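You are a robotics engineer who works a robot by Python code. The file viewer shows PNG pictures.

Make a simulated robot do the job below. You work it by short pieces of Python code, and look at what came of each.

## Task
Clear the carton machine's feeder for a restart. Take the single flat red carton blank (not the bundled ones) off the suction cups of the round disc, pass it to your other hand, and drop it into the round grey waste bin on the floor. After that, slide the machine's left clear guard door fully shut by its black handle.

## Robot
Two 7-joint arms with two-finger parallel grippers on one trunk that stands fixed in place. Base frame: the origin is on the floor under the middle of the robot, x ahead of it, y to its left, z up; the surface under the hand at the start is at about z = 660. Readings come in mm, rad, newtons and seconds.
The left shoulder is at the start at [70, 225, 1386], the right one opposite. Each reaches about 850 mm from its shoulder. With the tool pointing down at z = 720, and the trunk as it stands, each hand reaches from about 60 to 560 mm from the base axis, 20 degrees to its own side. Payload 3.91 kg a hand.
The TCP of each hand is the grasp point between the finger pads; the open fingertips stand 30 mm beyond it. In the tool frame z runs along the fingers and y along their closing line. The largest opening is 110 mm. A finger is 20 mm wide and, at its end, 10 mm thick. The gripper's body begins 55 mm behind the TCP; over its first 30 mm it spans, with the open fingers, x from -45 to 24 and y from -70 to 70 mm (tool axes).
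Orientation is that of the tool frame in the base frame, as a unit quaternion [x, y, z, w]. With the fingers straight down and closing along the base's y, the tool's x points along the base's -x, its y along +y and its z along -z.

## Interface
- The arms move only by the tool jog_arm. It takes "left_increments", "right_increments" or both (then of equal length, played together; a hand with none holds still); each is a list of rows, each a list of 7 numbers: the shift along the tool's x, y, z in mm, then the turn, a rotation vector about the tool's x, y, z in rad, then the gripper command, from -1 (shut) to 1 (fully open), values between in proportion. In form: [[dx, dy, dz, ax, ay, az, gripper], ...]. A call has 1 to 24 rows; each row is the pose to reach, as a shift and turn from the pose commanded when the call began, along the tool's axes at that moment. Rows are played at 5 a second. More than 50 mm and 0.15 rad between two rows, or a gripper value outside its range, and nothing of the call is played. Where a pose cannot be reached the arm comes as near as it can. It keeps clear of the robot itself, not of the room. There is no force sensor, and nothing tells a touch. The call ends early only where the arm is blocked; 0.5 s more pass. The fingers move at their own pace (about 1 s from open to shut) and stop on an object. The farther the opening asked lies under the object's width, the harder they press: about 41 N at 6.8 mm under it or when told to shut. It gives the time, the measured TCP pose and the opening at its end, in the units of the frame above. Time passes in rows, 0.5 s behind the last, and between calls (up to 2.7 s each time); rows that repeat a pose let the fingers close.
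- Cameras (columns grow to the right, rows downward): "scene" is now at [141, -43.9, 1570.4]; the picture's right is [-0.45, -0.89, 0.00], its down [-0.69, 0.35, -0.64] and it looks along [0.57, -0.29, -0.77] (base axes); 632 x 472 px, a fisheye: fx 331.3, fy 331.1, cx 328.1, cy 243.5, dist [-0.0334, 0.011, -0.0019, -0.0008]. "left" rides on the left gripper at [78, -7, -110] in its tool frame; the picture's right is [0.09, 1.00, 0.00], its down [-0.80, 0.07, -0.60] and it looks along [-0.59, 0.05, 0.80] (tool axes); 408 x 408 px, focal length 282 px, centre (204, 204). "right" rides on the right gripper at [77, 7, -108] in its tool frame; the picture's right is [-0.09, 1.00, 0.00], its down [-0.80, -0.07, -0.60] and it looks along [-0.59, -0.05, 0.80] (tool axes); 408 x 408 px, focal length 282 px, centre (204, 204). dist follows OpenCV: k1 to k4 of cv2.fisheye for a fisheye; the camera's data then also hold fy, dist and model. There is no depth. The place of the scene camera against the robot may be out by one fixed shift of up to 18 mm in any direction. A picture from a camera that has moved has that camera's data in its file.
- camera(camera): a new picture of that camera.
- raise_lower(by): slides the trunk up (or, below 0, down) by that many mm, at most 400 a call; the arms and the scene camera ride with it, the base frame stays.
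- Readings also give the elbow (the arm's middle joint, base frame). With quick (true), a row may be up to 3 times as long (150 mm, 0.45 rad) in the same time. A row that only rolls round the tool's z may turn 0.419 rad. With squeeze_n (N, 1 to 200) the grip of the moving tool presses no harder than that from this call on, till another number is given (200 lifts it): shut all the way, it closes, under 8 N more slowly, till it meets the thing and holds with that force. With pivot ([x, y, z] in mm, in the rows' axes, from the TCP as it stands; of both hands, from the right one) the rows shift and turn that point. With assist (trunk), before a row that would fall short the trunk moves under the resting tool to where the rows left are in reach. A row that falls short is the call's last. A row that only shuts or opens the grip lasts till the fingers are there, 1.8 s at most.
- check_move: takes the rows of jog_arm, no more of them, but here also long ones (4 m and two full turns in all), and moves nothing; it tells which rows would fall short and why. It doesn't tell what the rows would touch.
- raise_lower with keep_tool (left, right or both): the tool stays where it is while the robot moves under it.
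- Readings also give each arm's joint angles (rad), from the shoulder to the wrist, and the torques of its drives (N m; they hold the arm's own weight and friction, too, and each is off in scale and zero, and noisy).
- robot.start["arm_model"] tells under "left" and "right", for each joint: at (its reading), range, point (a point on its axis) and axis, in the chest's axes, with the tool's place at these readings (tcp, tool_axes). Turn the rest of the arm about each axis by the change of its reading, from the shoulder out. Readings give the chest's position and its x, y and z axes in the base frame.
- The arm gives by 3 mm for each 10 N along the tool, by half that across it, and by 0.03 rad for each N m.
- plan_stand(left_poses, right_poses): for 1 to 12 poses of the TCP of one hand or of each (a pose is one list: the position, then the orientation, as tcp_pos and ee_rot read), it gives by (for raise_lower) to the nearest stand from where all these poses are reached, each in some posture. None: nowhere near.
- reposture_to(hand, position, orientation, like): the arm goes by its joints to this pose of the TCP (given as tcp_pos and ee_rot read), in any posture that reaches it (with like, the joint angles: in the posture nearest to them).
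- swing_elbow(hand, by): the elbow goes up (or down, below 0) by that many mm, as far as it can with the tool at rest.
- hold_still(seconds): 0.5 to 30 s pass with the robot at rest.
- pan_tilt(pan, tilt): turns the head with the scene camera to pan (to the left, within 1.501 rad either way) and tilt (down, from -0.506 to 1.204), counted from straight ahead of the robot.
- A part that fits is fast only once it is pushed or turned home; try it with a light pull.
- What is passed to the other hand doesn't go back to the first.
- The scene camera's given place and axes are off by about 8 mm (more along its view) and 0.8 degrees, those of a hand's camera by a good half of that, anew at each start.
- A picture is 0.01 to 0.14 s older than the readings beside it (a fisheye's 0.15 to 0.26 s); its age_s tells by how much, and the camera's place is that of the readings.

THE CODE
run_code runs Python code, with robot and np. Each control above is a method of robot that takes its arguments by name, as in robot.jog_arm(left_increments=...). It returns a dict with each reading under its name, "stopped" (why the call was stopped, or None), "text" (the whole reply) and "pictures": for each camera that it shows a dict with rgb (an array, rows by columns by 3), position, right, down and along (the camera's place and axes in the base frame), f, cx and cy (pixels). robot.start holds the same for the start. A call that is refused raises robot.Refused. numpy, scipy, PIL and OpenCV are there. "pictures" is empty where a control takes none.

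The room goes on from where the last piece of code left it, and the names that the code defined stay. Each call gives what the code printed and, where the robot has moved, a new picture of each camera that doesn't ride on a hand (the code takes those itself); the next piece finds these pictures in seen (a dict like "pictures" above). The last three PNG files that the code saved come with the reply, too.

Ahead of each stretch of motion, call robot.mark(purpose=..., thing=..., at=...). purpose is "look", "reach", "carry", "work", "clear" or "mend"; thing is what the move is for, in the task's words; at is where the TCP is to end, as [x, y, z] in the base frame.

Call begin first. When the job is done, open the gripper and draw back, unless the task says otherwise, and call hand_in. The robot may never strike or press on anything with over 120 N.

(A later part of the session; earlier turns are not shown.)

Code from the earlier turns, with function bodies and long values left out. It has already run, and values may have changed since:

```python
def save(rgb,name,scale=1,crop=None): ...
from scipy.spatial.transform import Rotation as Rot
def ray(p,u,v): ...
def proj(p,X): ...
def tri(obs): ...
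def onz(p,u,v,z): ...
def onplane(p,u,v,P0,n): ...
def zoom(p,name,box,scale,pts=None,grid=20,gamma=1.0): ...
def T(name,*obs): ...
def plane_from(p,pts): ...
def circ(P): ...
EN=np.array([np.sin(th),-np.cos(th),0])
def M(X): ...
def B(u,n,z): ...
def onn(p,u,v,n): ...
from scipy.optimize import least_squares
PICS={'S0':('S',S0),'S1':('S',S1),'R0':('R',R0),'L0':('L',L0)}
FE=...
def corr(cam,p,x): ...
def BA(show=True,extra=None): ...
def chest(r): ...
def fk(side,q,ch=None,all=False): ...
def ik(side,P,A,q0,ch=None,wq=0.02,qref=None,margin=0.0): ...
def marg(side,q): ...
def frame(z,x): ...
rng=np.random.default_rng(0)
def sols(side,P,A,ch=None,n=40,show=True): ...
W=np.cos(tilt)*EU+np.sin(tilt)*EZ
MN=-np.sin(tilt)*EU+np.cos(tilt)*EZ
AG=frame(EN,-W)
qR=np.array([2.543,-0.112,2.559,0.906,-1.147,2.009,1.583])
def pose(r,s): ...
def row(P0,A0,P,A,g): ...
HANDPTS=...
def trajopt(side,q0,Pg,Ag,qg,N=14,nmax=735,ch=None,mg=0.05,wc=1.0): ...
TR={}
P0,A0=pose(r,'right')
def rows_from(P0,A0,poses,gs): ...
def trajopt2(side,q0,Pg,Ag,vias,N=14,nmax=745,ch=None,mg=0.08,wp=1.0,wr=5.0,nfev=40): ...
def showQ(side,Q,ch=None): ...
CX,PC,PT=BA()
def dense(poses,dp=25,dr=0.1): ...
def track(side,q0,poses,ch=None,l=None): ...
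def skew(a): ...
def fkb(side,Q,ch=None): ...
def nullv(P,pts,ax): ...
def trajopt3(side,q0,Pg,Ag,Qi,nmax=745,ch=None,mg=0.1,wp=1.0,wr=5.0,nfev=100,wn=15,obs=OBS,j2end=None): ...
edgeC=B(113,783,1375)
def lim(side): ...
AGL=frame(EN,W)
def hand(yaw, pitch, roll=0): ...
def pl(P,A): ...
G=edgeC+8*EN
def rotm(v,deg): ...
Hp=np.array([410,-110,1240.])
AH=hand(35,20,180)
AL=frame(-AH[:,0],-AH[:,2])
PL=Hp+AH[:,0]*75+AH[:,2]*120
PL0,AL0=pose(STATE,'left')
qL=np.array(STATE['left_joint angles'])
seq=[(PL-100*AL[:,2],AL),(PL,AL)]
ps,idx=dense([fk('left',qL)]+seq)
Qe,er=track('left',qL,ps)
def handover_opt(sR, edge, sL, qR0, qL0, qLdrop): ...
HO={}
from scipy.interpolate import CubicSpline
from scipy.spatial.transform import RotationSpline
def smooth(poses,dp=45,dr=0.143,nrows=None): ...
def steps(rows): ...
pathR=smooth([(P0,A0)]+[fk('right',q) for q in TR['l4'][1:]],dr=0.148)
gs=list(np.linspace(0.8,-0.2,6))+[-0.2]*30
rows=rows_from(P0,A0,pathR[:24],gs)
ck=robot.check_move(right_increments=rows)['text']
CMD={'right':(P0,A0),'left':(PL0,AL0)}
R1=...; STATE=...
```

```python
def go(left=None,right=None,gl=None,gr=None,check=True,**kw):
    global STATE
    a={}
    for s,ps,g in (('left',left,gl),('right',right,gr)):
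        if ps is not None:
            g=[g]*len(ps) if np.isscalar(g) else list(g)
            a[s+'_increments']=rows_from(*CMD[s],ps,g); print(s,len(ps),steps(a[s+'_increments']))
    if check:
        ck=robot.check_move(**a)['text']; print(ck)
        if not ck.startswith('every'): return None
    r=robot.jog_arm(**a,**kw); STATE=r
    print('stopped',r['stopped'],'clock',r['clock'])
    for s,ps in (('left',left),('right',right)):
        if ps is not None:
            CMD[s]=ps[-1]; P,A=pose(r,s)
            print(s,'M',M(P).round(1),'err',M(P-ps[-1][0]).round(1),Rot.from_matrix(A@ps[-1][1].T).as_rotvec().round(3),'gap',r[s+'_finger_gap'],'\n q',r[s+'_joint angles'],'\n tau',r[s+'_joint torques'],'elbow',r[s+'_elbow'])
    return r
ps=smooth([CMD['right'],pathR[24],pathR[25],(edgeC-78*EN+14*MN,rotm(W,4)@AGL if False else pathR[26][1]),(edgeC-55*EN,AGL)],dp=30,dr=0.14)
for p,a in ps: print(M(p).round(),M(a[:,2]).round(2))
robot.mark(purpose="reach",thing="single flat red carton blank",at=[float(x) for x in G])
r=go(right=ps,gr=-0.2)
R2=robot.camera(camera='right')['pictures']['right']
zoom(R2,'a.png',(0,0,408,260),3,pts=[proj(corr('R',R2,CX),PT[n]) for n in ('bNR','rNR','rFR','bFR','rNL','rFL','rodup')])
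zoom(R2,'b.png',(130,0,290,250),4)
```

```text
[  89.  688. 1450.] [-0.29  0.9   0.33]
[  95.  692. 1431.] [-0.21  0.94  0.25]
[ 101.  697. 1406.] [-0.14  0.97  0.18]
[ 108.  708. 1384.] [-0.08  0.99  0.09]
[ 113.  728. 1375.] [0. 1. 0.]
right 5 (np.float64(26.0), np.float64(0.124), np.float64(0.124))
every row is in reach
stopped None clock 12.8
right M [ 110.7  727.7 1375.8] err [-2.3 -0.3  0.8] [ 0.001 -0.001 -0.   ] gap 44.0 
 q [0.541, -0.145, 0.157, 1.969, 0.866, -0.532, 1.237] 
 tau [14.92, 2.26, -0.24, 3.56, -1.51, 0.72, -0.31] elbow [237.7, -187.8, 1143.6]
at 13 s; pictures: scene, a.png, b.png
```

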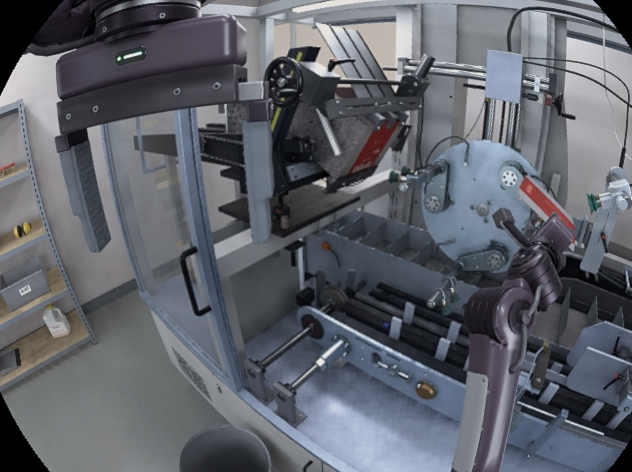

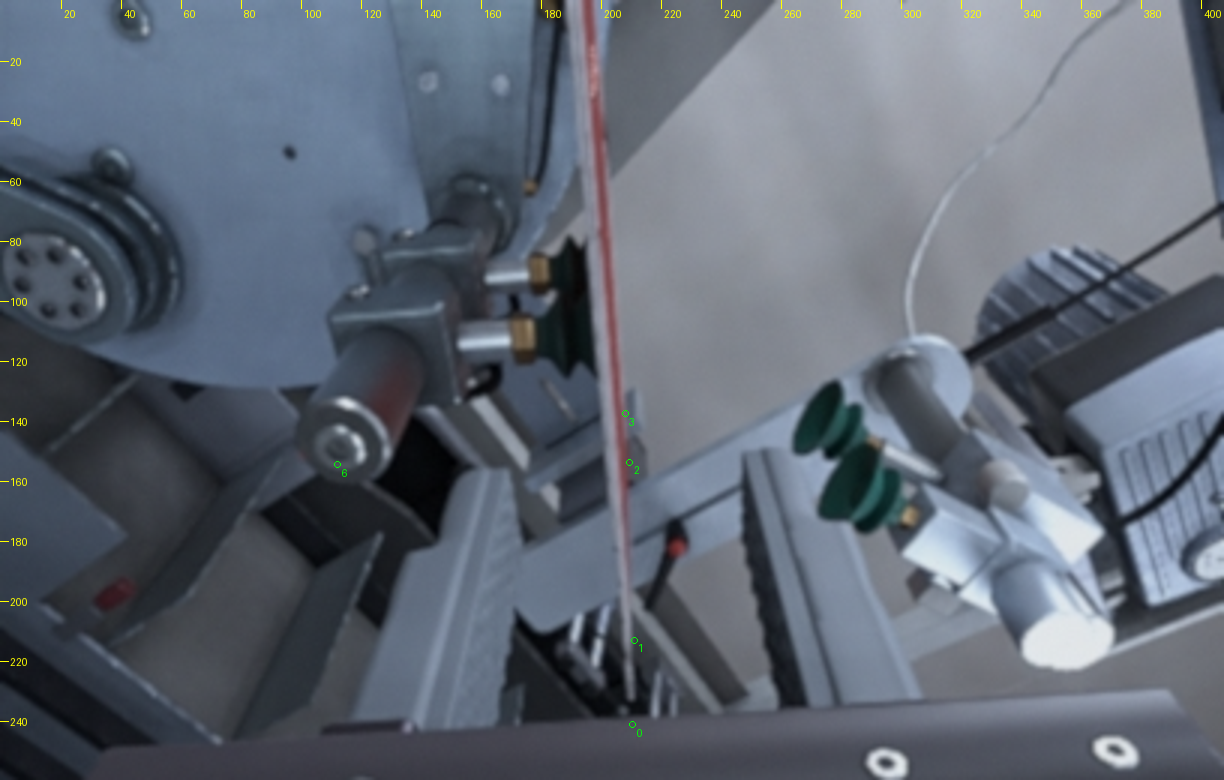

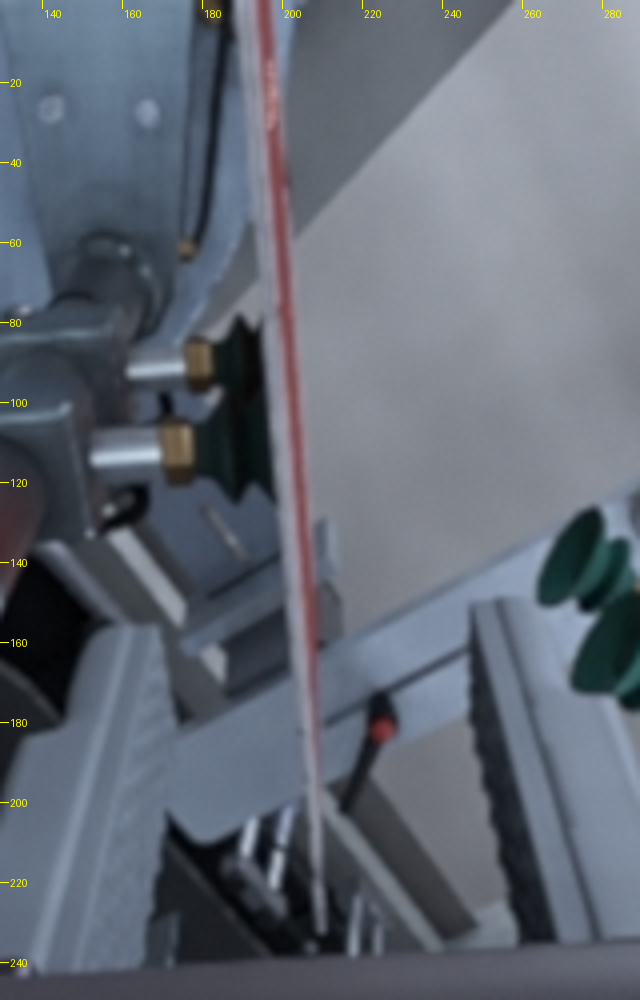

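```python
PICS['R1']=('R',R1); PICS['R2']=('R',R2)
FE['rodup']['R2']=(112.3,147); FE['bNR']['R2']=(209.7,233); FE['bNR']['R1']=(32,251)
FE['rdot2']['R2']=(225,181.5); FE['rdot2']['R1']=(47.7,178)
FE['runit']['R2']=(355,212)
FE['rodcap']={'R1':(140,142),'R2':(335,162)}
FE['gauge']={'R1':(213.5,137.5),'R2':(405,186)}; del FE['gauge']
FE['hub']={'S0':(354.3,56.5),'S1':(353.7,267.5),'S3':(482,209),'R2':(43.5,4.5)}
FE['dhole']={'S0':(386.3,63.3),'S1':(384.5,273),'S3':(510.6,220.5),'R2':(96,50)}
FE['hub2']={'S0':(374.3,103.3),'S1':(373.3,314.3),'S3':(493.5,259.5),'R2':(17.5,95)}
FE['redblk']={'S0':(416.7,156),'S1':(416.7,361),'R2':(37.5,197.5)}
CX,PC,PT=BA()
Pm,Am=pose(STATE,'right')
for nm,p in (('nom',R2),('fit',PC['R2'])):
    print(nm,[proj(p,Pm+Am@np.array([x,y,30])).round(1) for x in (10,-10) for y in (-22,22)])
```

```text
cam [ -0.24   -0.348   7.876   0.001   0.007   0.003   0.742   1.305   2.636  -0.005   0.004   0.003  -1.25    3.477 -11.34    0.001  -0.005  -0.001   6.073
   5.124 -11.815]
reddot [ 43.4 677.6 892.4] {'S0': [0.2, 0.0], 'S1': [0.0, 0.1], 'R0': [0.2, 0.0], 'S3': [-1.1, 0.2], 'S2': [0.2, -1.4]}
bolt [  -7.2  726.9 1035.8] {'S0': [0.1, -0.1], 'S1': [-0.0, 0.2], 'R0': [0.0, 0.0]}
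hole [  63.9  724.3 1022.1] {'S0': [-0.2, 0.0], 'S1': [0.2, -0.0], 'R0': [0.0, 0.0]}
ycube [   0.8  846.1 1048.5] {'S0': [-0.1, -0.2], 'S1': [0.1, 0.3], 'R0': [-0.0, 0.0]}
gold [262.4 754.3 789.8] {'S0': [0.0, 0.0], 'S1': [-0.1, -0.1], 'R0': [0.4, 0.1], 'L0': [0.4, -0.2], 'S3': [0.0, 0.0], 'S2': [0.5, -0.7]}
wdot [282.4 760.2 855.9] {'S0': [-0.1, 0.1], 'S1': [-0.2, -0.3], 'R0': [-0.2, -0.2]}
rodlow [ 330.8  794.1 1070.8] {'S0': [0.4, -0.3], 'S1': [-0.1, 0.6], 'R0': [0.2, 0.3]}
rodup [ 142.5  796.9 1314.2] {'S0': [-0.3, -0.2], 'S1': [0.2, 0.1], 'R0': [-0.6, -0.2], 'S3': [0.1, 0.1], 'S2': [-1.2, 0.7], 'R2': [0.1, 0.0]}
cupn [ 297.8  854.  1024.5] {'S0': [0.5, -0.0], 'S1': [0.2, 0.4], 'R0': [0.5, 0.6]}
cupf [ 298.3  920.  1027.5] {'S0': [0.3, -0.0], 'S1': [0.2, 0.4], 'R0': [0.4, 0.4]}
wrod [149.7 747.4 914.1] {'S0': [0.2, 0.1], 'S1': [-0.1, -0.0], 'R0': [0.1, 0.1]}
pbolt [546.4 509.5 682.3] {'S0': [0.1, 0.1], 'L0': [-0.0, 0.3], 'R0': [-0.0, -0.2]}
pcorn [534.5 526.1 671.1] {'S0': [-0.4, 0.2], 'L0': [-0.3, 0.2], 'R0': [-0.1, -0.1]}
dfoot [763.2 431.3 688.9] {'S0': [-1.5, -0.5], 'L0': [-0.0, 0.0], 'R0': [-0.9, -1.0]}
cabseam [405.  443.6 626.3] {'S0': [-0.0, 0.1], 'L0': [-0.1, 0.0]}
cabseam2 [401.3 438.3 152.6] {'S0': [0.1, -0.2], 'L0': [0.2, -0.1]}
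bNR [  38.8  789.2 1333.2] {'S0': [-0.6, 0.3], 'S1': [-0.1, -0.3], 'R0': [-0.3, -0.0], 'S3': [0.1, -0.2], 'R2': [0.2, 0.3], 'R1': [-0.2, -0.1]}
rNR [  35.2  832.1 1332.4] {'S0': [-0.6, 0.2], 'S1': [-0.4, -0.4], 'R0': [-0.4, -0.3], 'S3': [0.1, 0.0]}
rFR [  36.6  957.7 1333.1] {'S0': [0.4, 0.9], 'S1': [-0.0, -0.1], 'R0': [0.1, -0.1], 'S3': [-0.3, -1.0]}
bFR [  40.1 1003.1 1333.4] {'S0': [0.6, -0.4], 'S1': [0.8, 0.8], 'R0': [0.5, 0.5]}
rNL [ 190.4  841.  1411. ] {'S0': [-0.3, 0.0], 'S1': [0.2, -0.2], 'S3': [0.1, 0.1]}
rFL [ 190.   956.3 1413.1] {'S0': [0.1, 0.1], 'S1': [-0.3, -0.2], 'S3': [0.2, 0.1]}
runit [ -41.7  825.  1450.8] {'S0': [0.1, -0.1], 'S3': [-0.2, -0.4], 'R2': [-0.1, 0.2]}
rdot2 [ -66.6 1039.6 1304.4] {'S0': [0.1, -0.1], 'S3': [-0.0, -0.3], 'R2': [0.2, 0.7], 'R1': [-0.4, -0.3]}
gcup [  12.2  878.1 1395.6] {'S0': [0.1, -0.1], 'S3': [-0.2, 0.1]}
hfootT [ 790.6  435.8 1223.8] {'S0': [-0.1, 0.1], 'S1': [0.3, 0.4], 'S3': [-0.1, -0.6]}
hfootB [ 788.8  435.2 1042.8] {'S0': [-0.2, 0.1], 'S1': [0.2, 0.1], 'S3': [-0.0, -0.2]}
hbendT [ 795.6  398.3 1218.1] {'S0': [-0.1, 0.2], 'S1': [0.2, 0.4], 'S3': [0.0, -0.7]}
hbendB [ 780.9  392.9 1052. ] {'S0': [0.3, -0.1], 'S1': [-0.1, 0.3], 'S3': [-0.2, -0.3]}
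rdot3 [-219.5  800.  1074.4] {'S0': [0.7, 0.1], 'S1': [-0.4, 0.2], 'S3': [-0.2, -0.3]}
rodcap [ -24.7  893.2 1461.4] {'R1': [0.8, 0.8], 'R2': [-0.5, -0.9]}
hub [ 329.7 1183.4 1205.1] {'S0': [0.9, 3.2], 'S1': [0.6, 1.4], 'S3': [-0.9, 2.1], 'R2': [1.4, -16.8]}
dhole [ 215.2 1105.7 1236.3] {'S0': [0.2, -0.6], 'S1': [-0.0, -0.6], 'S3': [0.1, -0.8], 'R2': [-0.8, 0.6]}
hub2 [ 230.2 1035.6 1123.3] {'S0': [-0.1, -0.5], 'S1': [0.1, 0.1], 'S3': [-0.2, 0.5], 'R2': [0.1, -0.0]}
redblk [  75.8 1124.1  906.7] {'S0': [-0.0, 0.4], 'S1': [0.0, -0.6], 'R2': [-0.1, 0.1]}
nom [array([162.4, 155.9]), array([243.3, 149.2]), array([168.4, 186.6]), array([243.5, 180.8])]
fit [array([168.9, 153.5]), array([244.3, 147.3]), array([174.2, 182.4]), array([244.5, 177. ])]
at 13 s; pictures: none, as the robot has not moved
```

```python
del FE['hub']
CX,PC,PT=BA(False)
g=R2['rgb'].astype(float)
for v in (5,40,70,90,110,150,190,215,228):
    print(v,[ (u,int(g[v,u,0]),int(g[v,u,1])) for u in range(int(185+v*0.085),int(198+v*0.075))])
def intool(X,s='right'):
    Pm,Am=pose(STATE,s); return Am.T@(X-Pm)
for n in ('bNR','rNR','rFR','bFR','rNL','rFL','rodup'): print(n,intool(PT[n]).round(1))
for uv in ((189.5,5),(192.7,40),(195.3,70),(198.7,110),(202,150),(205.7,190),(209.3,228)):
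    print(uv,intool(onplane(PC['R2'],*uv,PT['bNR'],EN)).round(1))
```

```text
5 [(185, 36, 34), (186, 24, 25), (187, 42, 46), (188, 82, 87), (189, 123, 129), (190, 138, 144), (191, 136, 141), (192, 144, 144), (193, 153, 142), (194, 141, 111), (195, 128, 81), (196, 127, 76), (197, 132, 95)]
40 [(188, 102, 120), (189, 101, 118), (190, 102, 117), (191, 110, 123), (192, 127, 137), (193, 134, 142), (194, 133, 138), (195, 145, 145), (196, 150, 137), (197, 135, 102), (198, 124, 74), (199, 126, 75), (200, 124, 86)]
70 [(190, 90, 96), (191, 90, 96), (192, 94, 100), (193, 105, 110), (194, 118, 123), (195, 127, 131), (196, 129, 133), (197, 130, 129), (198, 142, 131), (199, 138, 111), (200, 123, 80), (201, 121, 75), (202, 135, 103)]
90 [(192, 9, 9), (193, 9, 10), (194, 13, 15), (195, 43, 46), (196, 90, 94), (197, 127, 131), (198, 138, 141), (199, 140, 138), (200, 148, 132), (201, 134, 100), (202, 121, 76), (203, 134, 94)]
110 [(194, 12, 23), (195, 12, 23), (196, 22, 30), (197, 60, 66), (198, 105, 110), (199, 130, 135), (200, 146, 148), (201, 154, 147), (202, 143, 120), (203, 128, 89), (204, 124, 80), (205, 141, 108)]
150 [(197, 75, 84), (198, 76, 84), (199, 74, 82), (200, 73, 80), (201, 93, 99), (202, 124, 131), (203, 140, 143), (204, 147, 143), (205, 148, 128), (206, 135, 98), (207, 120, 75), (208, 107, 70)]
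190 [(201, 103, 116), (202, 102, 115), (203, 103, 115), (204, 102, 114), (205, 106, 116), (206, 125, 131), (207, 140, 142), (208, 139, 135), (209, 117, 112), (210, 108, 108), (211, 104, 112)]
215 [(203, 36, 38), (204, 35, 37), (205, 33, 34), (206, 36, 37), (207, 64, 67), (208, 104, 107), (209, 116, 120), (210, 90, 94), (211, 58, 62), (212, 52, 55), (213, 54, 58)]
228 [(204, 4, 6), (205, 8, 11), (206, 11, 14), (207, 19, 21), (208, 53, 56), (209, 88, 92), (210, 94, 97), (211, 62, 66), (212, 30, 32), (213, 17, 20), (214, 14, 17)]
bNR [-83.1  -4.8  61.7]
rNR [-86.4  -3.7 104.7]
rFR [-84.6  -3.6 230.5]
bFR [-81.   -4.8 275.8]
rNL [ 87.6  -3.8 109.7]
rFL [ 88.4  -1.5 224.3]
rodup [  0.5 -69.3  69.4]
(189.5, 5) [79.5 -3.2 61.7]
(192.7, 40) [63.5 -3.3 61.7]
(195.3, 70) [48.  -3.5 61.7]
(198.7, 110) [24.3 -3.8 61.7]
(202, 150) [-3.8 -4.3 61.7]
(205.7, 190) [-37.6  -4.6  61.7]
(209.3, 228) [-76.7  -4.9  61.7]
at 13 s; pictures: none, as the robot has not moved
```

```python
Pc,Ac=CMD['right']; Ag=Ac@Rot.from_rotvec([0,0,0.011]).as_matrix()
Pg=Pc+Ac@np.array([0,-4.8,66])
ps=[(Pc+Ac@np.array([0,-3.5,18]),Ag),(Pc+Ac@np.array([0,-4.8,40]),Ag),(Pc+Ac@np.array([0,-4.8,58]),Ag),(Pg,Ag),(Pg,Ag)]
robot.mark(purpose="reach",thing="single flat red carton blank",at=[float(x) for x in Pg])
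r=go(right=ps,gr=[-0.2,-0.2,-0.2,-0.2,-1])
R3=robot.camera(camera='right')['pictures']['right']
zoom(R3,'a.png',(0,0,408,260),3)
```

```text
right 5 (np.float64(22.0), np.float64(0.011), np.float64(0.011))
every row is in reach
stopped None clock 15.0
right M [ 114.7  793.3 1372.8] err [-0.5 -0.7  2.1] [-0.    -0.003 -0.003] gap 0.1 
 q [0.648, -0.058, 0.258, 1.742, 0.717, -0.517, 1.405] 
 tau [16.73, 2.19, -0.65, 3.46, -1.03, 0.3, -0.3] elbow [265.5, -213.3, 1159.0]
at 15 s; pictures: scene, a.png
```

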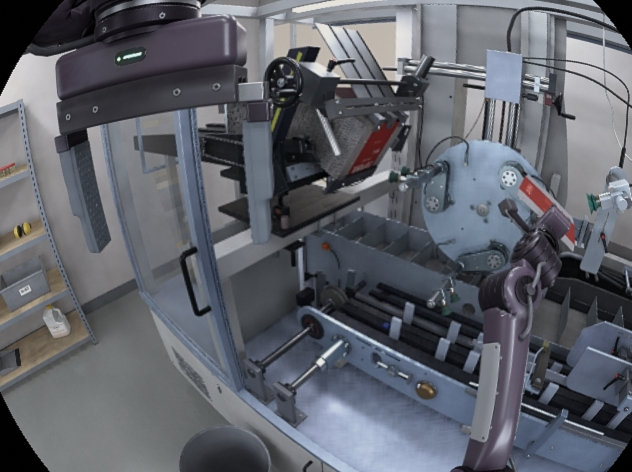

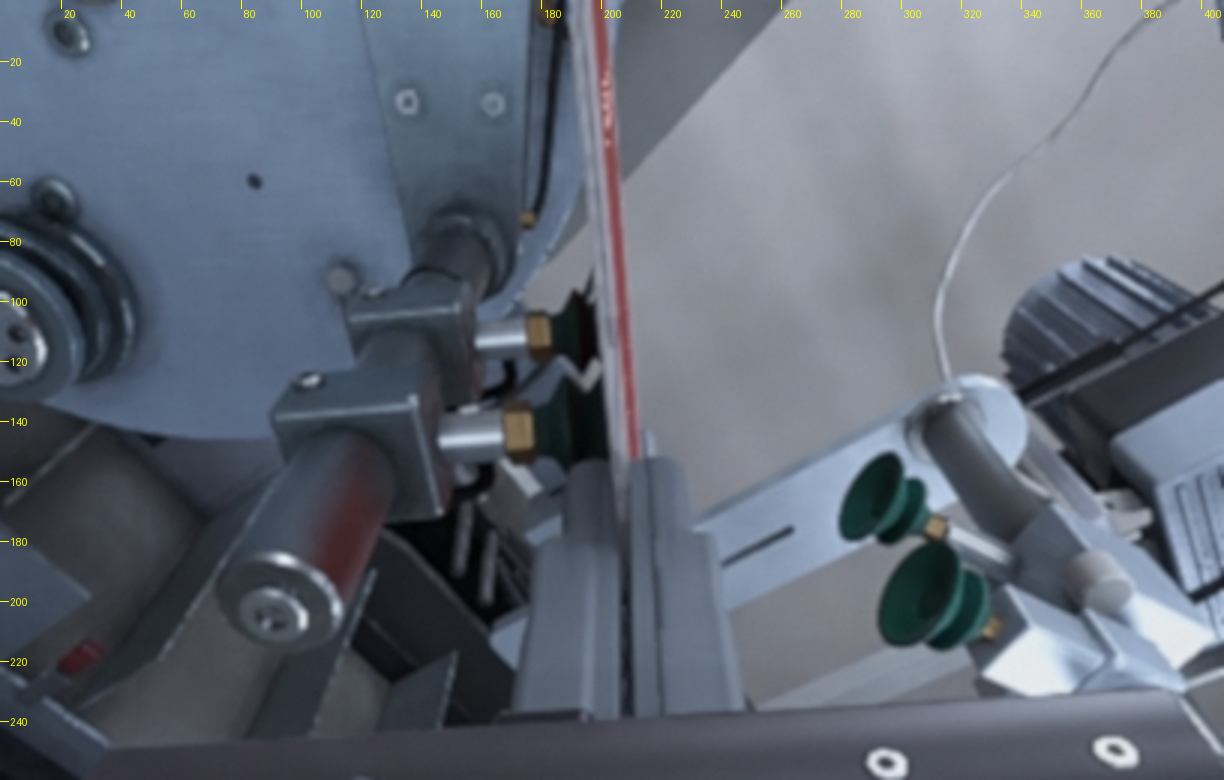

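```python
J4MIN=0.5; J2MIN=-0.12
def relL(PR,AR,sL,a,zg=125,back=0):
    p=PR+AR[:,0]*80+AR[:,2]*zg; y=sL*AR[:,1]; z=Rot.from_rotvec(y*a).apply(-AR[:,0])
    return p-back*z,np.array([np.cross(y,z),y,z]).T
def pathcost(side,Q,ch=None,wp=1.0,wr=5.0,wn=20,mg=0.12,skip=3):
    lo,hi=lim(side).T
    P,A,pts,ax=fkb(side,Q,ch); dQ=np.diff(Q,axis=0)
    Pm,Am,pm,am=fkb(side,(Q[1:]+Q[:-1])/2,ch); nv=nullv(Pm,pm,am); nv/=np.linalg.norm(nv,axis=1)[:,None]
    dP=np.diff(P,axis=0); dR=Rot.from_matrix(A[1:]@A[:-1].transpose(0,2,1)).as_rotvec()
    return [dQ.ravel(),wp*dP.ravel()/60,dR.ravel()*wr,wn*(nv*dQ).sum(1),np.diff(dP,axis=0).ravel()/30,np.diff(dR,axis=0).ravel()*5,
            np.maximum(0,mg-np.minimum(Q-lo,hi-Q))[skip:].ravel()*4],P,A,pts
qRg=np.array(STATE['right_joint angles']); qL=np.array(STATE['left_joint angles'])
def plan_ho(sL,qRh,qLh,qLd,N=10,mid=None):
    loR,hiR=lim('right').T; loL,hiL=lim('left').T
    ARg=fk('right',qRg); ALd=fk('left',qLd)
    K=np.array([qL]+([mid] if mid is not None else [])+[qLh]); s=np.linspace(0,1,len(K))
    Qi=np.array([[np.interp((i+1)/N,s,K[:,j]) for j in range(7)] for i in range(N)])
    def f(v):
        Q=np.vstack([qL,v[8:].reshape(N,7)]); out,P,A,pts=pathcost('left',Q)
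        a=v[:7]; PR,AR=fk('right',a); p,Ag=relL(PR,AR,sL,v[7],back=70)
        out+=[(P[-1]-p)/2,Rot.from_matrix(A[-1].T@Ag).as_rotvec()*50,[v[7]*4],(a-qRg)*0.6,(PR-ARg[0])/250,Rot.from_matrix(AR.T@ARg[1]).as_rotvec()*1.5,
              (Q[-1]-qLd)*0.4,Rot.from_matrix(A[-1].T@ALd[1]).as_rotvec()*1.2,(P[-1]-ALd[0])/400,
              np.maximum(0,0.3-np.minimum(a-loR,hiR-a))*8,np.maximum(0,0.3-np.minimum(Q[-1]-loL,hiL-Q[-1]))*8,[max(0,(PR+AR[:,2]*210)@EN-600)/20]]
        return np.concatenate(out)
    lo=np.r_[loR,-0.6,np.tile(loL,N)]; hi=np.r_[hiR,0.6,np.tile(hiL,N)]
    s=least_squares(f,np.clip(np.r_[qRh,0,Qi.ravel()],lo+1e-3,hi-1e-3),bounds=(lo,hi),max_nfev=150)
    return s.cost,s.x[:7],s.x[7],np.vstack([qL,s.x[8:].reshape(N,7)])
HP={}
for nm,sL,qRh,qLh,d7 in (('A',1,[0.16,0.15,-0.86,2.17,0.98,-0.04,1.8],[1.91,0.43,-1.42,1.17,-0.6,0.7,-0.8],-1.8),
                         ('B',-1,[0.4,0.15,-0.6,2.17,1.0,-0.8,1.7],[1.9,0.3,-2.0,0.8,0.6,1.3,-2.0],-1.8),
                         ('C',-1,[0.16,0.15,-0.86,2.17,0.98,-0.04,1.8],[1.91,0.43,-1.42,1.17,-0.6,0.7,2.3],1.3)):
    c,a,ang,Q=plan_ho(sL,np.array(qRh),np.array(qLh),np.array([0.75,0.5,-0.9,0.8,-0.6,-0.55,d7])); HP[nm]=(sL,a,ang,Q)
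    PR,AR=fk('right',a); print(nm,'cost',c,'ang',ang,'R',a.round(2),PR.round(),M(PR).round(),AR[:,2].round(2),AR[:,0].round(2)); showQ('left',Q)
    print(robot.check_move(left_increments=rows_from(*CMD['left'],[fk('left',q) for q in Q[1:]]+[relL(PR,AR,sL,ang)],[0]*30))['text'])
```

```text
A cost 13.710625952828849 ang -0.12500006818953693 R [ 0.04  0.16 -0.66  2.02  1.18  0.72  1.78] [ 438. -203. 1350.] [ 171.  452. 1350.] [ 0.38 -0.45  0.81] [0.23 0.89 0.39]
[ 2.84  0.31 -2.4   1.49  1.44  2.01 -1.02] [ 314.  199. 1533.] [ 0.  0. -1.] [-0.71 -0.7  -0.  ] [ 171.  304. 1658.]
[ 2.76  0.29 -2.36  1.41  1.24  1.95 -1.04] [ 311.  224. 1532.] [-0.11 -0.04 -0.99] [-0.81 -0.58  0.11] [ 193.  298. 1651.]
[ 2.67  0.28 -2.31  1.33  1.05  1.92 -1.04] [ 308.  249. 1531.] [-0.23 -0.07 -0.97] [-0.87 -0.43  0.23] [ 216.  294. 1640.]
[ 2.58  0.27 -2.25  1.26  0.89  1.88 -1.01] [ 305.  275. 1529.] [-0.35 -0.07 -0.94] [-0.89 -0.28  0.35] [ 238.  290. 1627.]
[ 2.5   0.26 -2.2   1.2   0.76  1.83 -0.96] [ 302.  300. 1528.] [-0.46 -0.05 -0.89] [-0.88 -0.12  0.46] [ 257.  286. 1614.]
[ 2.42  0.25 -2.15  1.14  0.65  1.77 -0.89] [ 299.  326. 1526.] [-0.56 -0.01 -0.83] [-0.83  0.04  0.56] [ 273.  281. 1601.]
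[ 2.36  0.23 -2.11  1.1   0.55  1.69 -0.82] [ 295.  352. 1524.] [-0.64  0.05 -0.77] [-0.75  0.2   0.64] [ 286.  278. 1589.]
[ 2.31  0.23 -2.08  1.08  0.47  1.59 -0.74] [ 292.  379. 1523.] [-0.71  0.12 -0.7 ] [-0.63  0.34  0.7 ] [ 296.  275. 1578.]
[ 2.27  0.22 -2.05  1.07  0.4   1.48 -0.65] [ 289.  405. 1521.] [-0.75  0.21 -0.62] [-0.49  0.46  0.74] [ 304.  273. 1569.]
[ 2.23  0.22 -2.03  1.07  0.33  1.35 -0.57] [ 286.  432. 1519.] [-0.78  0.3  -0.55] [-0.32  0.56  0.76] [ 310.  271. 1562.]
[ 2.21  0.21 -2.01  1.08  0.26  1.21 -0.48] [ 283.  458. 1516.] [-0.78  0.4  -0.49] [-0.14  0.64  0.76] [ 315.  270. 1556.]
len 261.96231810937644 rot 1.9952593910363567
every row is in reach
B cost 14.080322885943767 ang 0.10895911488295167 R [ 0.78  0.17 -0.75  2.25  0.89 -1.73  2.06] [ 503.  -29. 1391.] [ 340.  373. 1391.] [ 0.85  0.32 -0.42] [0.02 0.77 0.63]
[ 2.84  0.31 -2.4   1.49  1.44  2.01 -1.02] [ 314.  199. 1533.] [ 0.  0. -1.] [-0.71 -0.7  -0.  ] [ 171.  304. 1658.]
[ 2.75  0.34 -2.41  1.42  1.42  1.98 -1.06] [ 338.  212. 1527.] [-0.1   0.02 -0.99] [-0.74 -0.67  0.06] [ 193.  313. 1646.]
[ 2.67  0.37 -2.42  1.35  1.38  1.95 -1.11] [ 362.  226. 1521.] [-0.2   0.04 -0.98] [-0.75 -0.65  0.13] [ 214.  321. 1632.]
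[ 2.58  0.4  -2.41  1.27  1.35  1.91 -1.15] [ 385.  240. 1513.] [-0.3   0.07 -0.95] [-0.76 -0.62  0.19] [ 233.  328. 1617.]
[ 2.49  0.42 -2.4   1.19  1.3   1.88 -1.2 ] [ 408.  254. 1504.] [-0.38  0.11 -0.92] [-0.77 -0.59  0.25] [ 251.  335. 1600.]
[ 2.4   0.44 -2.38  1.11  1.26  1.84 -1.25] [ 431.  269. 1495.] [-0.45  0.16 -0.88] [-0.77 -0.56  0.3 ] [ 268.  339. 1582.]
[ 2.32  0.45 -2.36  1.03  1.22  1.8  -1.29] [ 453.  283. 1483.] [-0.52  0.21 -0.83] [-0.77 -0.54  0.34] [ 283.  343. 1563.]
[ 2.23  0.46 -2.35  0.96  1.19  1.75 -1.33] [ 474.  298. 1471.] [-0.57  0.28 -0.77] [-0.77 -0.51  0.38] [ 296.  345. 1544.]
[ 2.15  0.46 -2.33  0.88  1.17  1.69 -1.36] [ 495.  312. 1458.] [-0.61  0.35 -0.72] [-0.77 -0.48  0.42] [ 308.  346. 1526.]
[ 2.07  0.46 -2.31  0.81  1.15  1.63 -1.39] [ 514.  327. 1444.] [-0.63  0.42 -0.65] [-0.77 -0.45  0.46] [ 318.  346. 1507.]
[ 2.    0.46 -2.3   0.74  1.12  1.56 -1.42] [ 533.  341. 1430.] [-0.64  0.49 -0.59] [-0.76 -0.42  0.49] [ 327.  345. 1488.]
len 283.32589724552207 rot 1.0821299801751965
every row is in reach
C cost 31.041000757815308 ang 0.0052199960295160365 R [ 0.18  0.37 -0.31  1.72  0.69  1.72  1.17] [ 391. -195. 1339.] [ 143.  413. 1339.] [-0.44  0.36  0.83] [0.69 0.73 0.05]
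[ 2.84  0.31 -2.4   1.49  1.44  2.01 -1.02] [ 314.  199. 1533.] [ 0.  0. -1.] [-0.71 -0.7  -0.  ] [ 171.  304. 1658.]
[ 2.8   0.27 -2.4   1.5   1.18  1.97 -0.96] [ 301.  208. 1512.] [-0.07 -0.15 -0.99] [-0.88 -0.46  0.14] [ 182.  292. 1657.]
[ 2.72  0.26 -2.35  1.51  0.89  1.95 -0.89] [ 288.  219. 1493.] [-0.18 -0.28 -0.94] [-0.96 -0.16  0.24] [ 203.  288. 1648.]
[ 2.62  0.27 -2.27  1.51  0.61  1.94 -0.79] [ 277.  229. 1476.] [-0.32 -0.38 -0.87] [-0.95  0.15  0.28] [ 229.  290. 1633.]
[ 2.49  0.29 -2.18  1.49  0.35  1.93 -0.67] [ 269.  241. 1463.] [-0.47 -0.44 -0.77] [-0.85  0.45  0.27] [ 257.  295. 1611.]
[ 2.35  0.32 -2.08  1.45  0.09  1.92 -0.54] [ 265.  254. 1454.] [-0.61 -0.47 -0.64] [-0.7   0.69  0.17] [ 284.  301. 1583.]
[ 2.21  0.34 -1.96  1.41 -0.15  1.9  -0.4 ] [ 264.  268. 1449.] [-0.75 -0.45 -0.49] [-0.52  0.85  0.01] [ 307.  308. 1552.]
[ 2.07  0.37 -1.83  1.38 -0.4   1.85 -0.26] [ 266.  284. 1447.] [-0.86 -0.38 -0.35] [-0.33  0.92 -0.2 ] [ 324.  316. 1519.]
[ 1.93  0.4  -1.68  1.35 -0.64  1.76 -0.11] [ 271.  301. 1447.] [-0.94 -0.27 -0.21] [-0.16  0.89 -0.43] [ 337.  324. 1485.]
[ 1.78  0.43 -1.47  1.32 -0.88  1.61  0.05] [ 277.  319. 1448.] [-0.99 -0.12 -0.11] [-0.02  0.76 -0.64] [ 345.  331. 1447.]
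[ 1.6   0.43 -1.2   1.31 -1.07  1.38  0.28] [ 285.  337. 1450.] [-1.    0.04 -0.05] [ 0.07  0.56 -0.83] [ 350.  334. 1403.]
len 198.03382670368777 rot 3.3569511731917343
every row is in reach
at 15 s; pictures: scene
```

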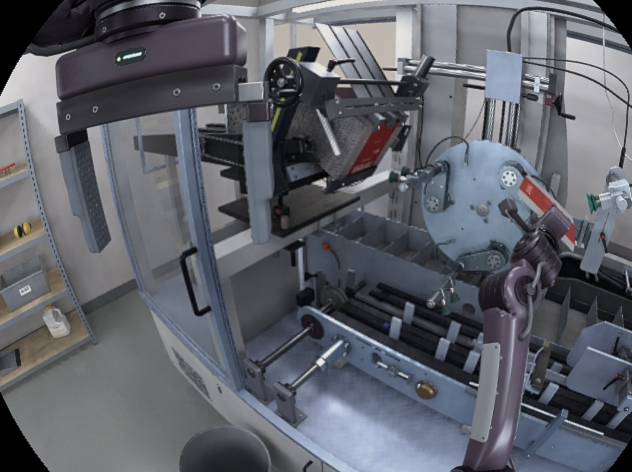

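```python
def relL(PR,AR,sL,a,zg=108,back=0):
    p=PR+AR[:,0]*80+AR[:,2]*zg; y=sL*AR[:,1]; z=Rot.from_rotvec(y*a).apply(-AR[:,0])
    return p-back*z,np.array([np.cross(y,z),y,z]).T
def plan_ho2(qRh,Qi,qLd,a0=0.3):
    loR,hiR=lim('right').T; loL,hiL=lim('left').T; N=len(Qi)
    ARg=fk('right',qRg); ALd=fk('left',qLd)
    def f(v):
        Q=np.vstack([qL,v[7:].reshape(N,7)]); out,P,A,pts=pathcost('left',Q)
        a=v[:7]; PR,AR=fk('right',a); p,Ag=relL(PR,AR,1,a0,back=70)
        out+=[(P[-1]-p)/2,Rot.from_matrix(A[-1].T@Ag).as_rotvec()*50,(a-qRg)*0.6,(PR-ARg[0])/250,Rot.from_matrix(AR.T@ARg[1]).as_rotvec()*1.5,
              (Q[-1]-qLd)*0.4,Rot.from_matrix(A[-1].T@ALd[1]).as_rotvec()*1.5,(P[-1]-ALd[0])/300,
              np.maximum(0,0.35-np.minimum(a-loR,hiR-a))*8,np.maximum(0,0.3-np.minimum(Q[-1]-loL,hiL-Q[-1]))*8,[max(0,(PR+AR[:,2]*210)@EN-620)/20]]
        return np.concatenate(out)
    lo=np.r_[loR,np.tile(loL,N)]; hi=np.r_[hiR,np.tile(hiL,N)]
    s=least_squares(f,np.clip(np.r_[qRh,Qi.ravel()],lo+1e-3,hi-1e-3),bounds=(lo,hi),max_nfev=150)
    return s.cost,s.x[:7],np.vstack([qL,s.x[7:].reshape(N,7)])
c,qRh,QL=plan_ho2(HP['A'][1],HP['A'][3][1:],np.array([0.75,0.5,-0.9,0.8,-0.6,-0.55,-1.8]))
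PRh,ARh=fk('right',qRh); print(c,qRh.round(2),PRh.round(),M(PRh).round(),ARh.T.round(2)); showQ('left',QL)
def plate_dist(P,A,X):
    d=(np.atleast_2d(X)-P)@A; e=np.c_[np.maximum(0,np.maximum(-87-d[:,0],d[:,0]-89)),d[:,1],np.maximum(0,np.maximum(-5-d[:,2],d[:,2]-212))]
    return np.linalg.norm(e,axis=1)
Pg,Ag=CMD['right']
spare=np.array([B(u,n,z) for n in (860,880,900,925,945,965) for u,z in ((12,1396),(18,1414),(24,1432))]+[B(-28,825,1450),B(-15,860,1465)])
cups=np.array([Pg+Ag@np.array([x,-1,z]) for x in (-18,0,18) for z in (45,65,130,150)]+[Pg+Ag@np.array([0,-54,3])])
lift=(Pg+Ag@np.array([0,26,0]),Ag)
def blend(A1,A2,t): return A1@Rot.from_rotvec(Rot.from_matrix(A1.T@A2).as_rotvec()*t).as_matrix()
keys=[lift,(Pg+Ag@np.array([14,30,-55]),Ag),(Pg+Ag@np.array([35,28,-135]),blend(Ag,ARh,0.15)),((Pg+Ag@np.array([35,28,-135]))*0.5+PRh*0.5,blend(Ag,ARh,0.55)),(PRh,ARh)]
pR=smooth(keys,dp=28,dr=0.09)
Qe,er=track('right',qRg,[fk('right',qRg)]+[(p+fk('right',qRg)[0]-Pg,a) for p,a in [lift]+pR])
for (p,a),q in zip([lift]+pR,Qe[1:]): print(M(p).round(),'spare',plate_dist(p,a,spare).min().round(),'cups',plate_dist(p,a,cups).min().round(),q.round(2))
print(robot.check_move(right_increments=rows_from(*CMD['right'],[lift]+pR,[-1]*30))['text'])
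```

```text
17.213025985699034 [-0.05  0.19 -0.67  2.11  1.14  0.5   1.9 ] [ 451. -210. 1324.] [ 176.  466. 1324.] [[ 0.11  0.86  0.5 ]
 [-0.81 -0.22  0.55]
 [ 0.58 -0.46  0.67]]
[ 2.84  0.31 -2.4   1.49  1.44  2.01 -1.02] [ 314.  199. 1533.] [ 0.  0. -1.] [-0.71 -0.7  -0.  ] [ 171.  304. 1658.]
[ 2.75  0.31 -2.37  1.42  1.24  1.93 -1.03] [ 311.  223. 1528.] [-0.15 -0.04 -0.99] [-0.82 -0.55  0.15] [ 196.  303. 1648.]
[ 2.65  0.32 -2.32  1.37  1.06  1.86 -1.  ] [ 309.  248. 1522.] [-0.31 -0.05 -0.95] [-0.87 -0.39  0.31] [ 220.  304. 1634.]
[ 2.56  0.33 -2.29  1.33  0.93  1.77 -0.93] [ 306.  274. 1515.] [-0.46 -0.02 -0.89] [-0.87 -0.2   0.45] [ 240.  307. 1620.]
[ 2.49  0.34 -2.27  1.31  0.84  1.65 -0.85] [ 303.  299. 1508.] [-0.59  0.03 -0.81] [-0.81 -0.02  0.59] [ 255.  310. 1607.]
[ 2.44  0.35 -2.27  1.32  0.77  1.51 -0.77] [ 300.  325. 1500.] [-0.69  0.12 -0.72] [-0.7   0.15  0.7 ] [ 265.  314. 1597.]
[ 2.41  0.37 -2.28  1.36  0.7   1.33 -0.69] [ 297.  350. 1492.] [-0.75  0.23 -0.62] [-0.55  0.3   0.78] [ 271.  318. 1590.]
[ 2.39  0.38 -2.29  1.42  0.63  1.14 -0.61] [ 293.  376. 1483.] [-0.78  0.35 -0.52] [-0.36  0.42  0.83] [ 273.  323. 1585.]
[ 2.38  0.4  -2.3   1.49  0.56  0.93 -0.53] [ 290.  401. 1474.] [-0.76  0.48 -0.43] [-0.15  0.51  0.85] [ 275.  327. 1581.]
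[ 2.37  0.4  -2.29  1.56  0.48  0.71 -0.43] [ 287.  426. 1465.] [-0.71  0.61 -0.35] [0.07 0.55 0.83] [ 277.  328. 1578.]
[ 2.35  0.39 -2.27  1.62  0.39  0.48 -0.32] [ 284.  451. 1456.] [-0.62  0.73 -0.28] [0.29 0.55 0.79] [ 281.  326. 1576.]
len 266.6041556869756 rot 2.4417760126793446
[ 103.  794. 1394.] spare 45.0 cups 27.0 [ 0.69 -0.04  0.26  1.76  0.74 -0.58  1.35]
[ 108.  767. 1398.] spare 43.0 cups 29.0 [ 0.67 -0.07  0.21  1.84  0.83 -0.59  1.28]
[ 113.  740. 1404.] spare 41.0 cups 31.0 [ 0.65 -0.11  0.15  1.91  0.91 -0.58  1.21]
[ 119.  714. 1409.] spare 40.0 cups 34.0 [ 0.62 -0.14  0.09  1.98  0.97 -0.55  1.15]
[ 126.  687. 1412.] spare 44.0 cups 38.0 [ 0.57 -0.17  0.03  2.05  0.99 -0.51  1.14]
[ 133.  660. 1412.] spare 51.0 cups 40.0 [ 0.49 -0.2  -0.04  2.12  0.98 -0.45  1.16]
[ 139.  634. 1405.] spare 59.0 cups 41.0 [ 0.38 -0.2  -0.11  2.19  0.95 -0.36  1.23]
[ 144.  609. 1394.] spare 74.0 cups 42.0 [ 0.25 -0.18 -0.18  2.23  0.9  -0.25  1.33]
[ 149.  586. 1381.] spare 93.0 cups 49.0 [ 0.13 -0.16 -0.25  2.26  0.86 -0.13  1.43]
[ 154.  562. 1368.] spare 115.0 cups 67.0 [ 0.02 -0.12 -0.31  2.27  0.83  0.01  1.52]
[ 160.  538. 1355.] spare 139.0 cups 90.0 [-0.06 -0.09 -0.36  2.26  0.81  0.16  1.6 ]
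[ 165.  514. 1344.] spare 165.0 cups 113.0 [-0.13 -0.06 -0.41  2.24  0.8   0.31  1.67]
[ 170.  490. 1334.] spare 192.0 cups 136.0 [-0.18 -0.04 -0.46  2.21  0.8   0.45  1.73]
[ 176.  466. 1324.] spare 222.0 cups 162.0 [-0.21 -0.03 -0.5   2.17  0.8   0.59  1.78]
every row is in reach
at 15 s; pictures: scene
```

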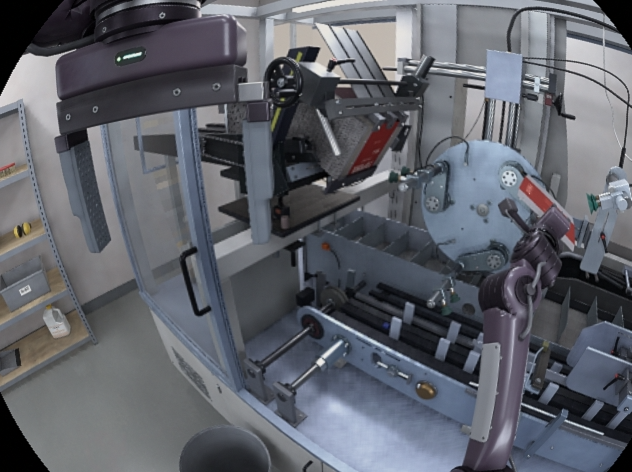

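```python
robot.mark(purpose="carry",thing="single flat red carton blank, off the suction cups",at=[float(x) for x in lift[0]])
r=go(right=[(Pg+Ag@np.array([0,y,0]),Ag) for y in (5,12,19,26)],gr=-1)
R4=robot.camera(camera='right')['pictures']['right']
zoom(R4,'a.png',(0,0,408,260),3)
```

```text
right 4 (np.float64(7.0), np.float64(0.0), np.float64(0.0))
every row is in reach
stopped None clock 16.2
right M [ 102.9  792.9 1394.4] err [-0.1 -1.1  0.7] [ 0.004 -0.    -0.   ] gap 0.1 
 q [0.688, -0.04, 0.269, 1.772, 0.738, -0.579, 1.354] 
 tau [17.6, 3.65, -0.34, 4.38, -1.25, 0.77, -0.36] elbow [275.6, -220.1, 1164.6]
at 16 s; pictures: scene, a.png
```

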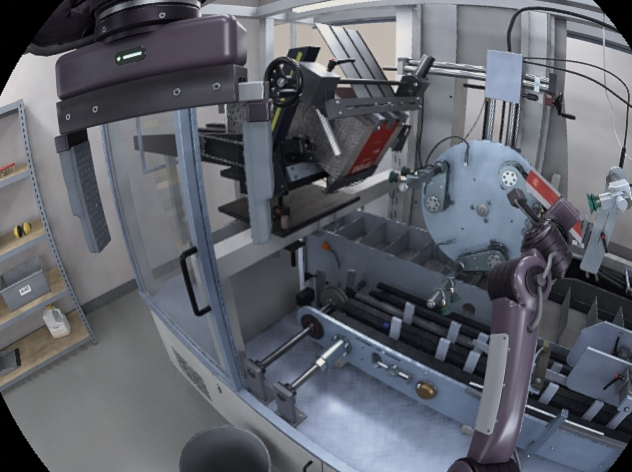

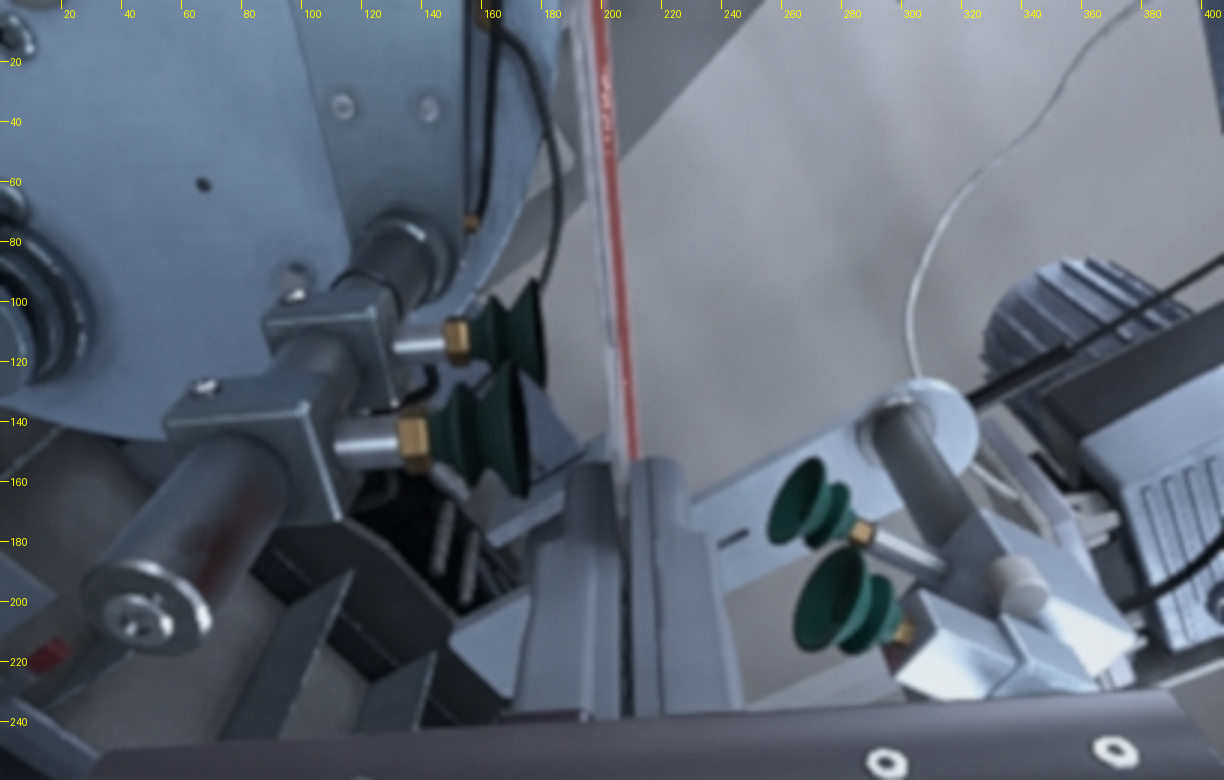

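```python
keysL=[CMD['left']]+[fk('left',q) for q in QL[1:-1]]+[relL(PRh,ARh,1,0.3,back=70)]
# blend the model's small offset out
off=CMD['left'][0]-fk('left',QL[0])[0]
keysL=[keysL[0]]+[(p+off*(1-(i+1)/10),a) for i,(p,a) in enumerate(keysL[1:])]
pLft=smooth(keysL,dr=0.14); n=len(pLft); print(n)
pR=smooth(keys,dp=28,dr=0.09,nrows=n-2); pR=pR+[pR[-1]]*2
pR=smooth(keys,dp=28,dr=0.09,nrows=n)
for (p,a),(pl_,al) in zip(pR,pLft): print(plate_dist(p,a,pl_+HANDPTS@al.T).min().round(),end=' ')
robot.mark(purpose="carry",thing="single flat red carton blank, to the other hand",at=[float(x) for x in PRh])
r=go(left=pLft,right=pR,gl=list(np.linspace(0.9,-0.1,10))+[-0.1]*(n-10),gr=-1)
L1=robot.camera(camera='left')['pictures']['left']
PRm,ARm=pose(STATE,'right')
cor=[PRm+ARm@np.array([x,0,z]) for x in (-85,88) for z in (-4,210)]+[PRm+ARm@np.array([88,0,z]) for z in (39,165,108)]
zoom(L1,'a.png',(0,0,408,260),3,pts=[proj(corr('L',L1,CX),c) for c in cor])
S4=robot.camera(camera='scene')['pictures']['scene']
zoom(S4,'b.png',(300,100,632,400),3,pts=[proj(corr('S',S4,CX),c) for c in cor])
```

```text
18
507.0 475.0 439.0 404.0 368.0 332.0 294.0 257.0 223.0 191.0 162.0 136.0 115.0 101.0 89.0 78.0 71.0 70.0 left 18 (np.float64(15.0), np.float64(0.136), np.float64(0.136))
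right 18 (np.float64(20.0), np.float64(0.064), np.float64(0.064))
every row is in reach
stopped None clock 20.9
left M [ 279.9  449.5 1457.3] err [-3.6 -1.9  1.7] [ 0.006 -0.    -0.001] gap 49.1 
 q [2.309, 0.445, -2.164, 1.655, 0.271, 0.489, -0.393] 
 tau [9.79, 1.27, 7.86, -6.29, 1.38, -0.52, 0.14] elbow [284.1, 336.6, 1566.5]
right M [ 173.8  463.3 1327.2] err [-1.9 -2.5  3.4] [ 0.002 -0.003 -0.002] gap 0.1 
 q [-0.161, 0.066, -0.565, 2.157, 0.939, 0.565, 1.829] 
 tau [6.32, -0.49, 2.28, 5.76, -0.73, 0.66, -0.3] elbow [39.7, -230.8, 1087.5]
at 21 s; pictures: scene, a.png, b.png
```

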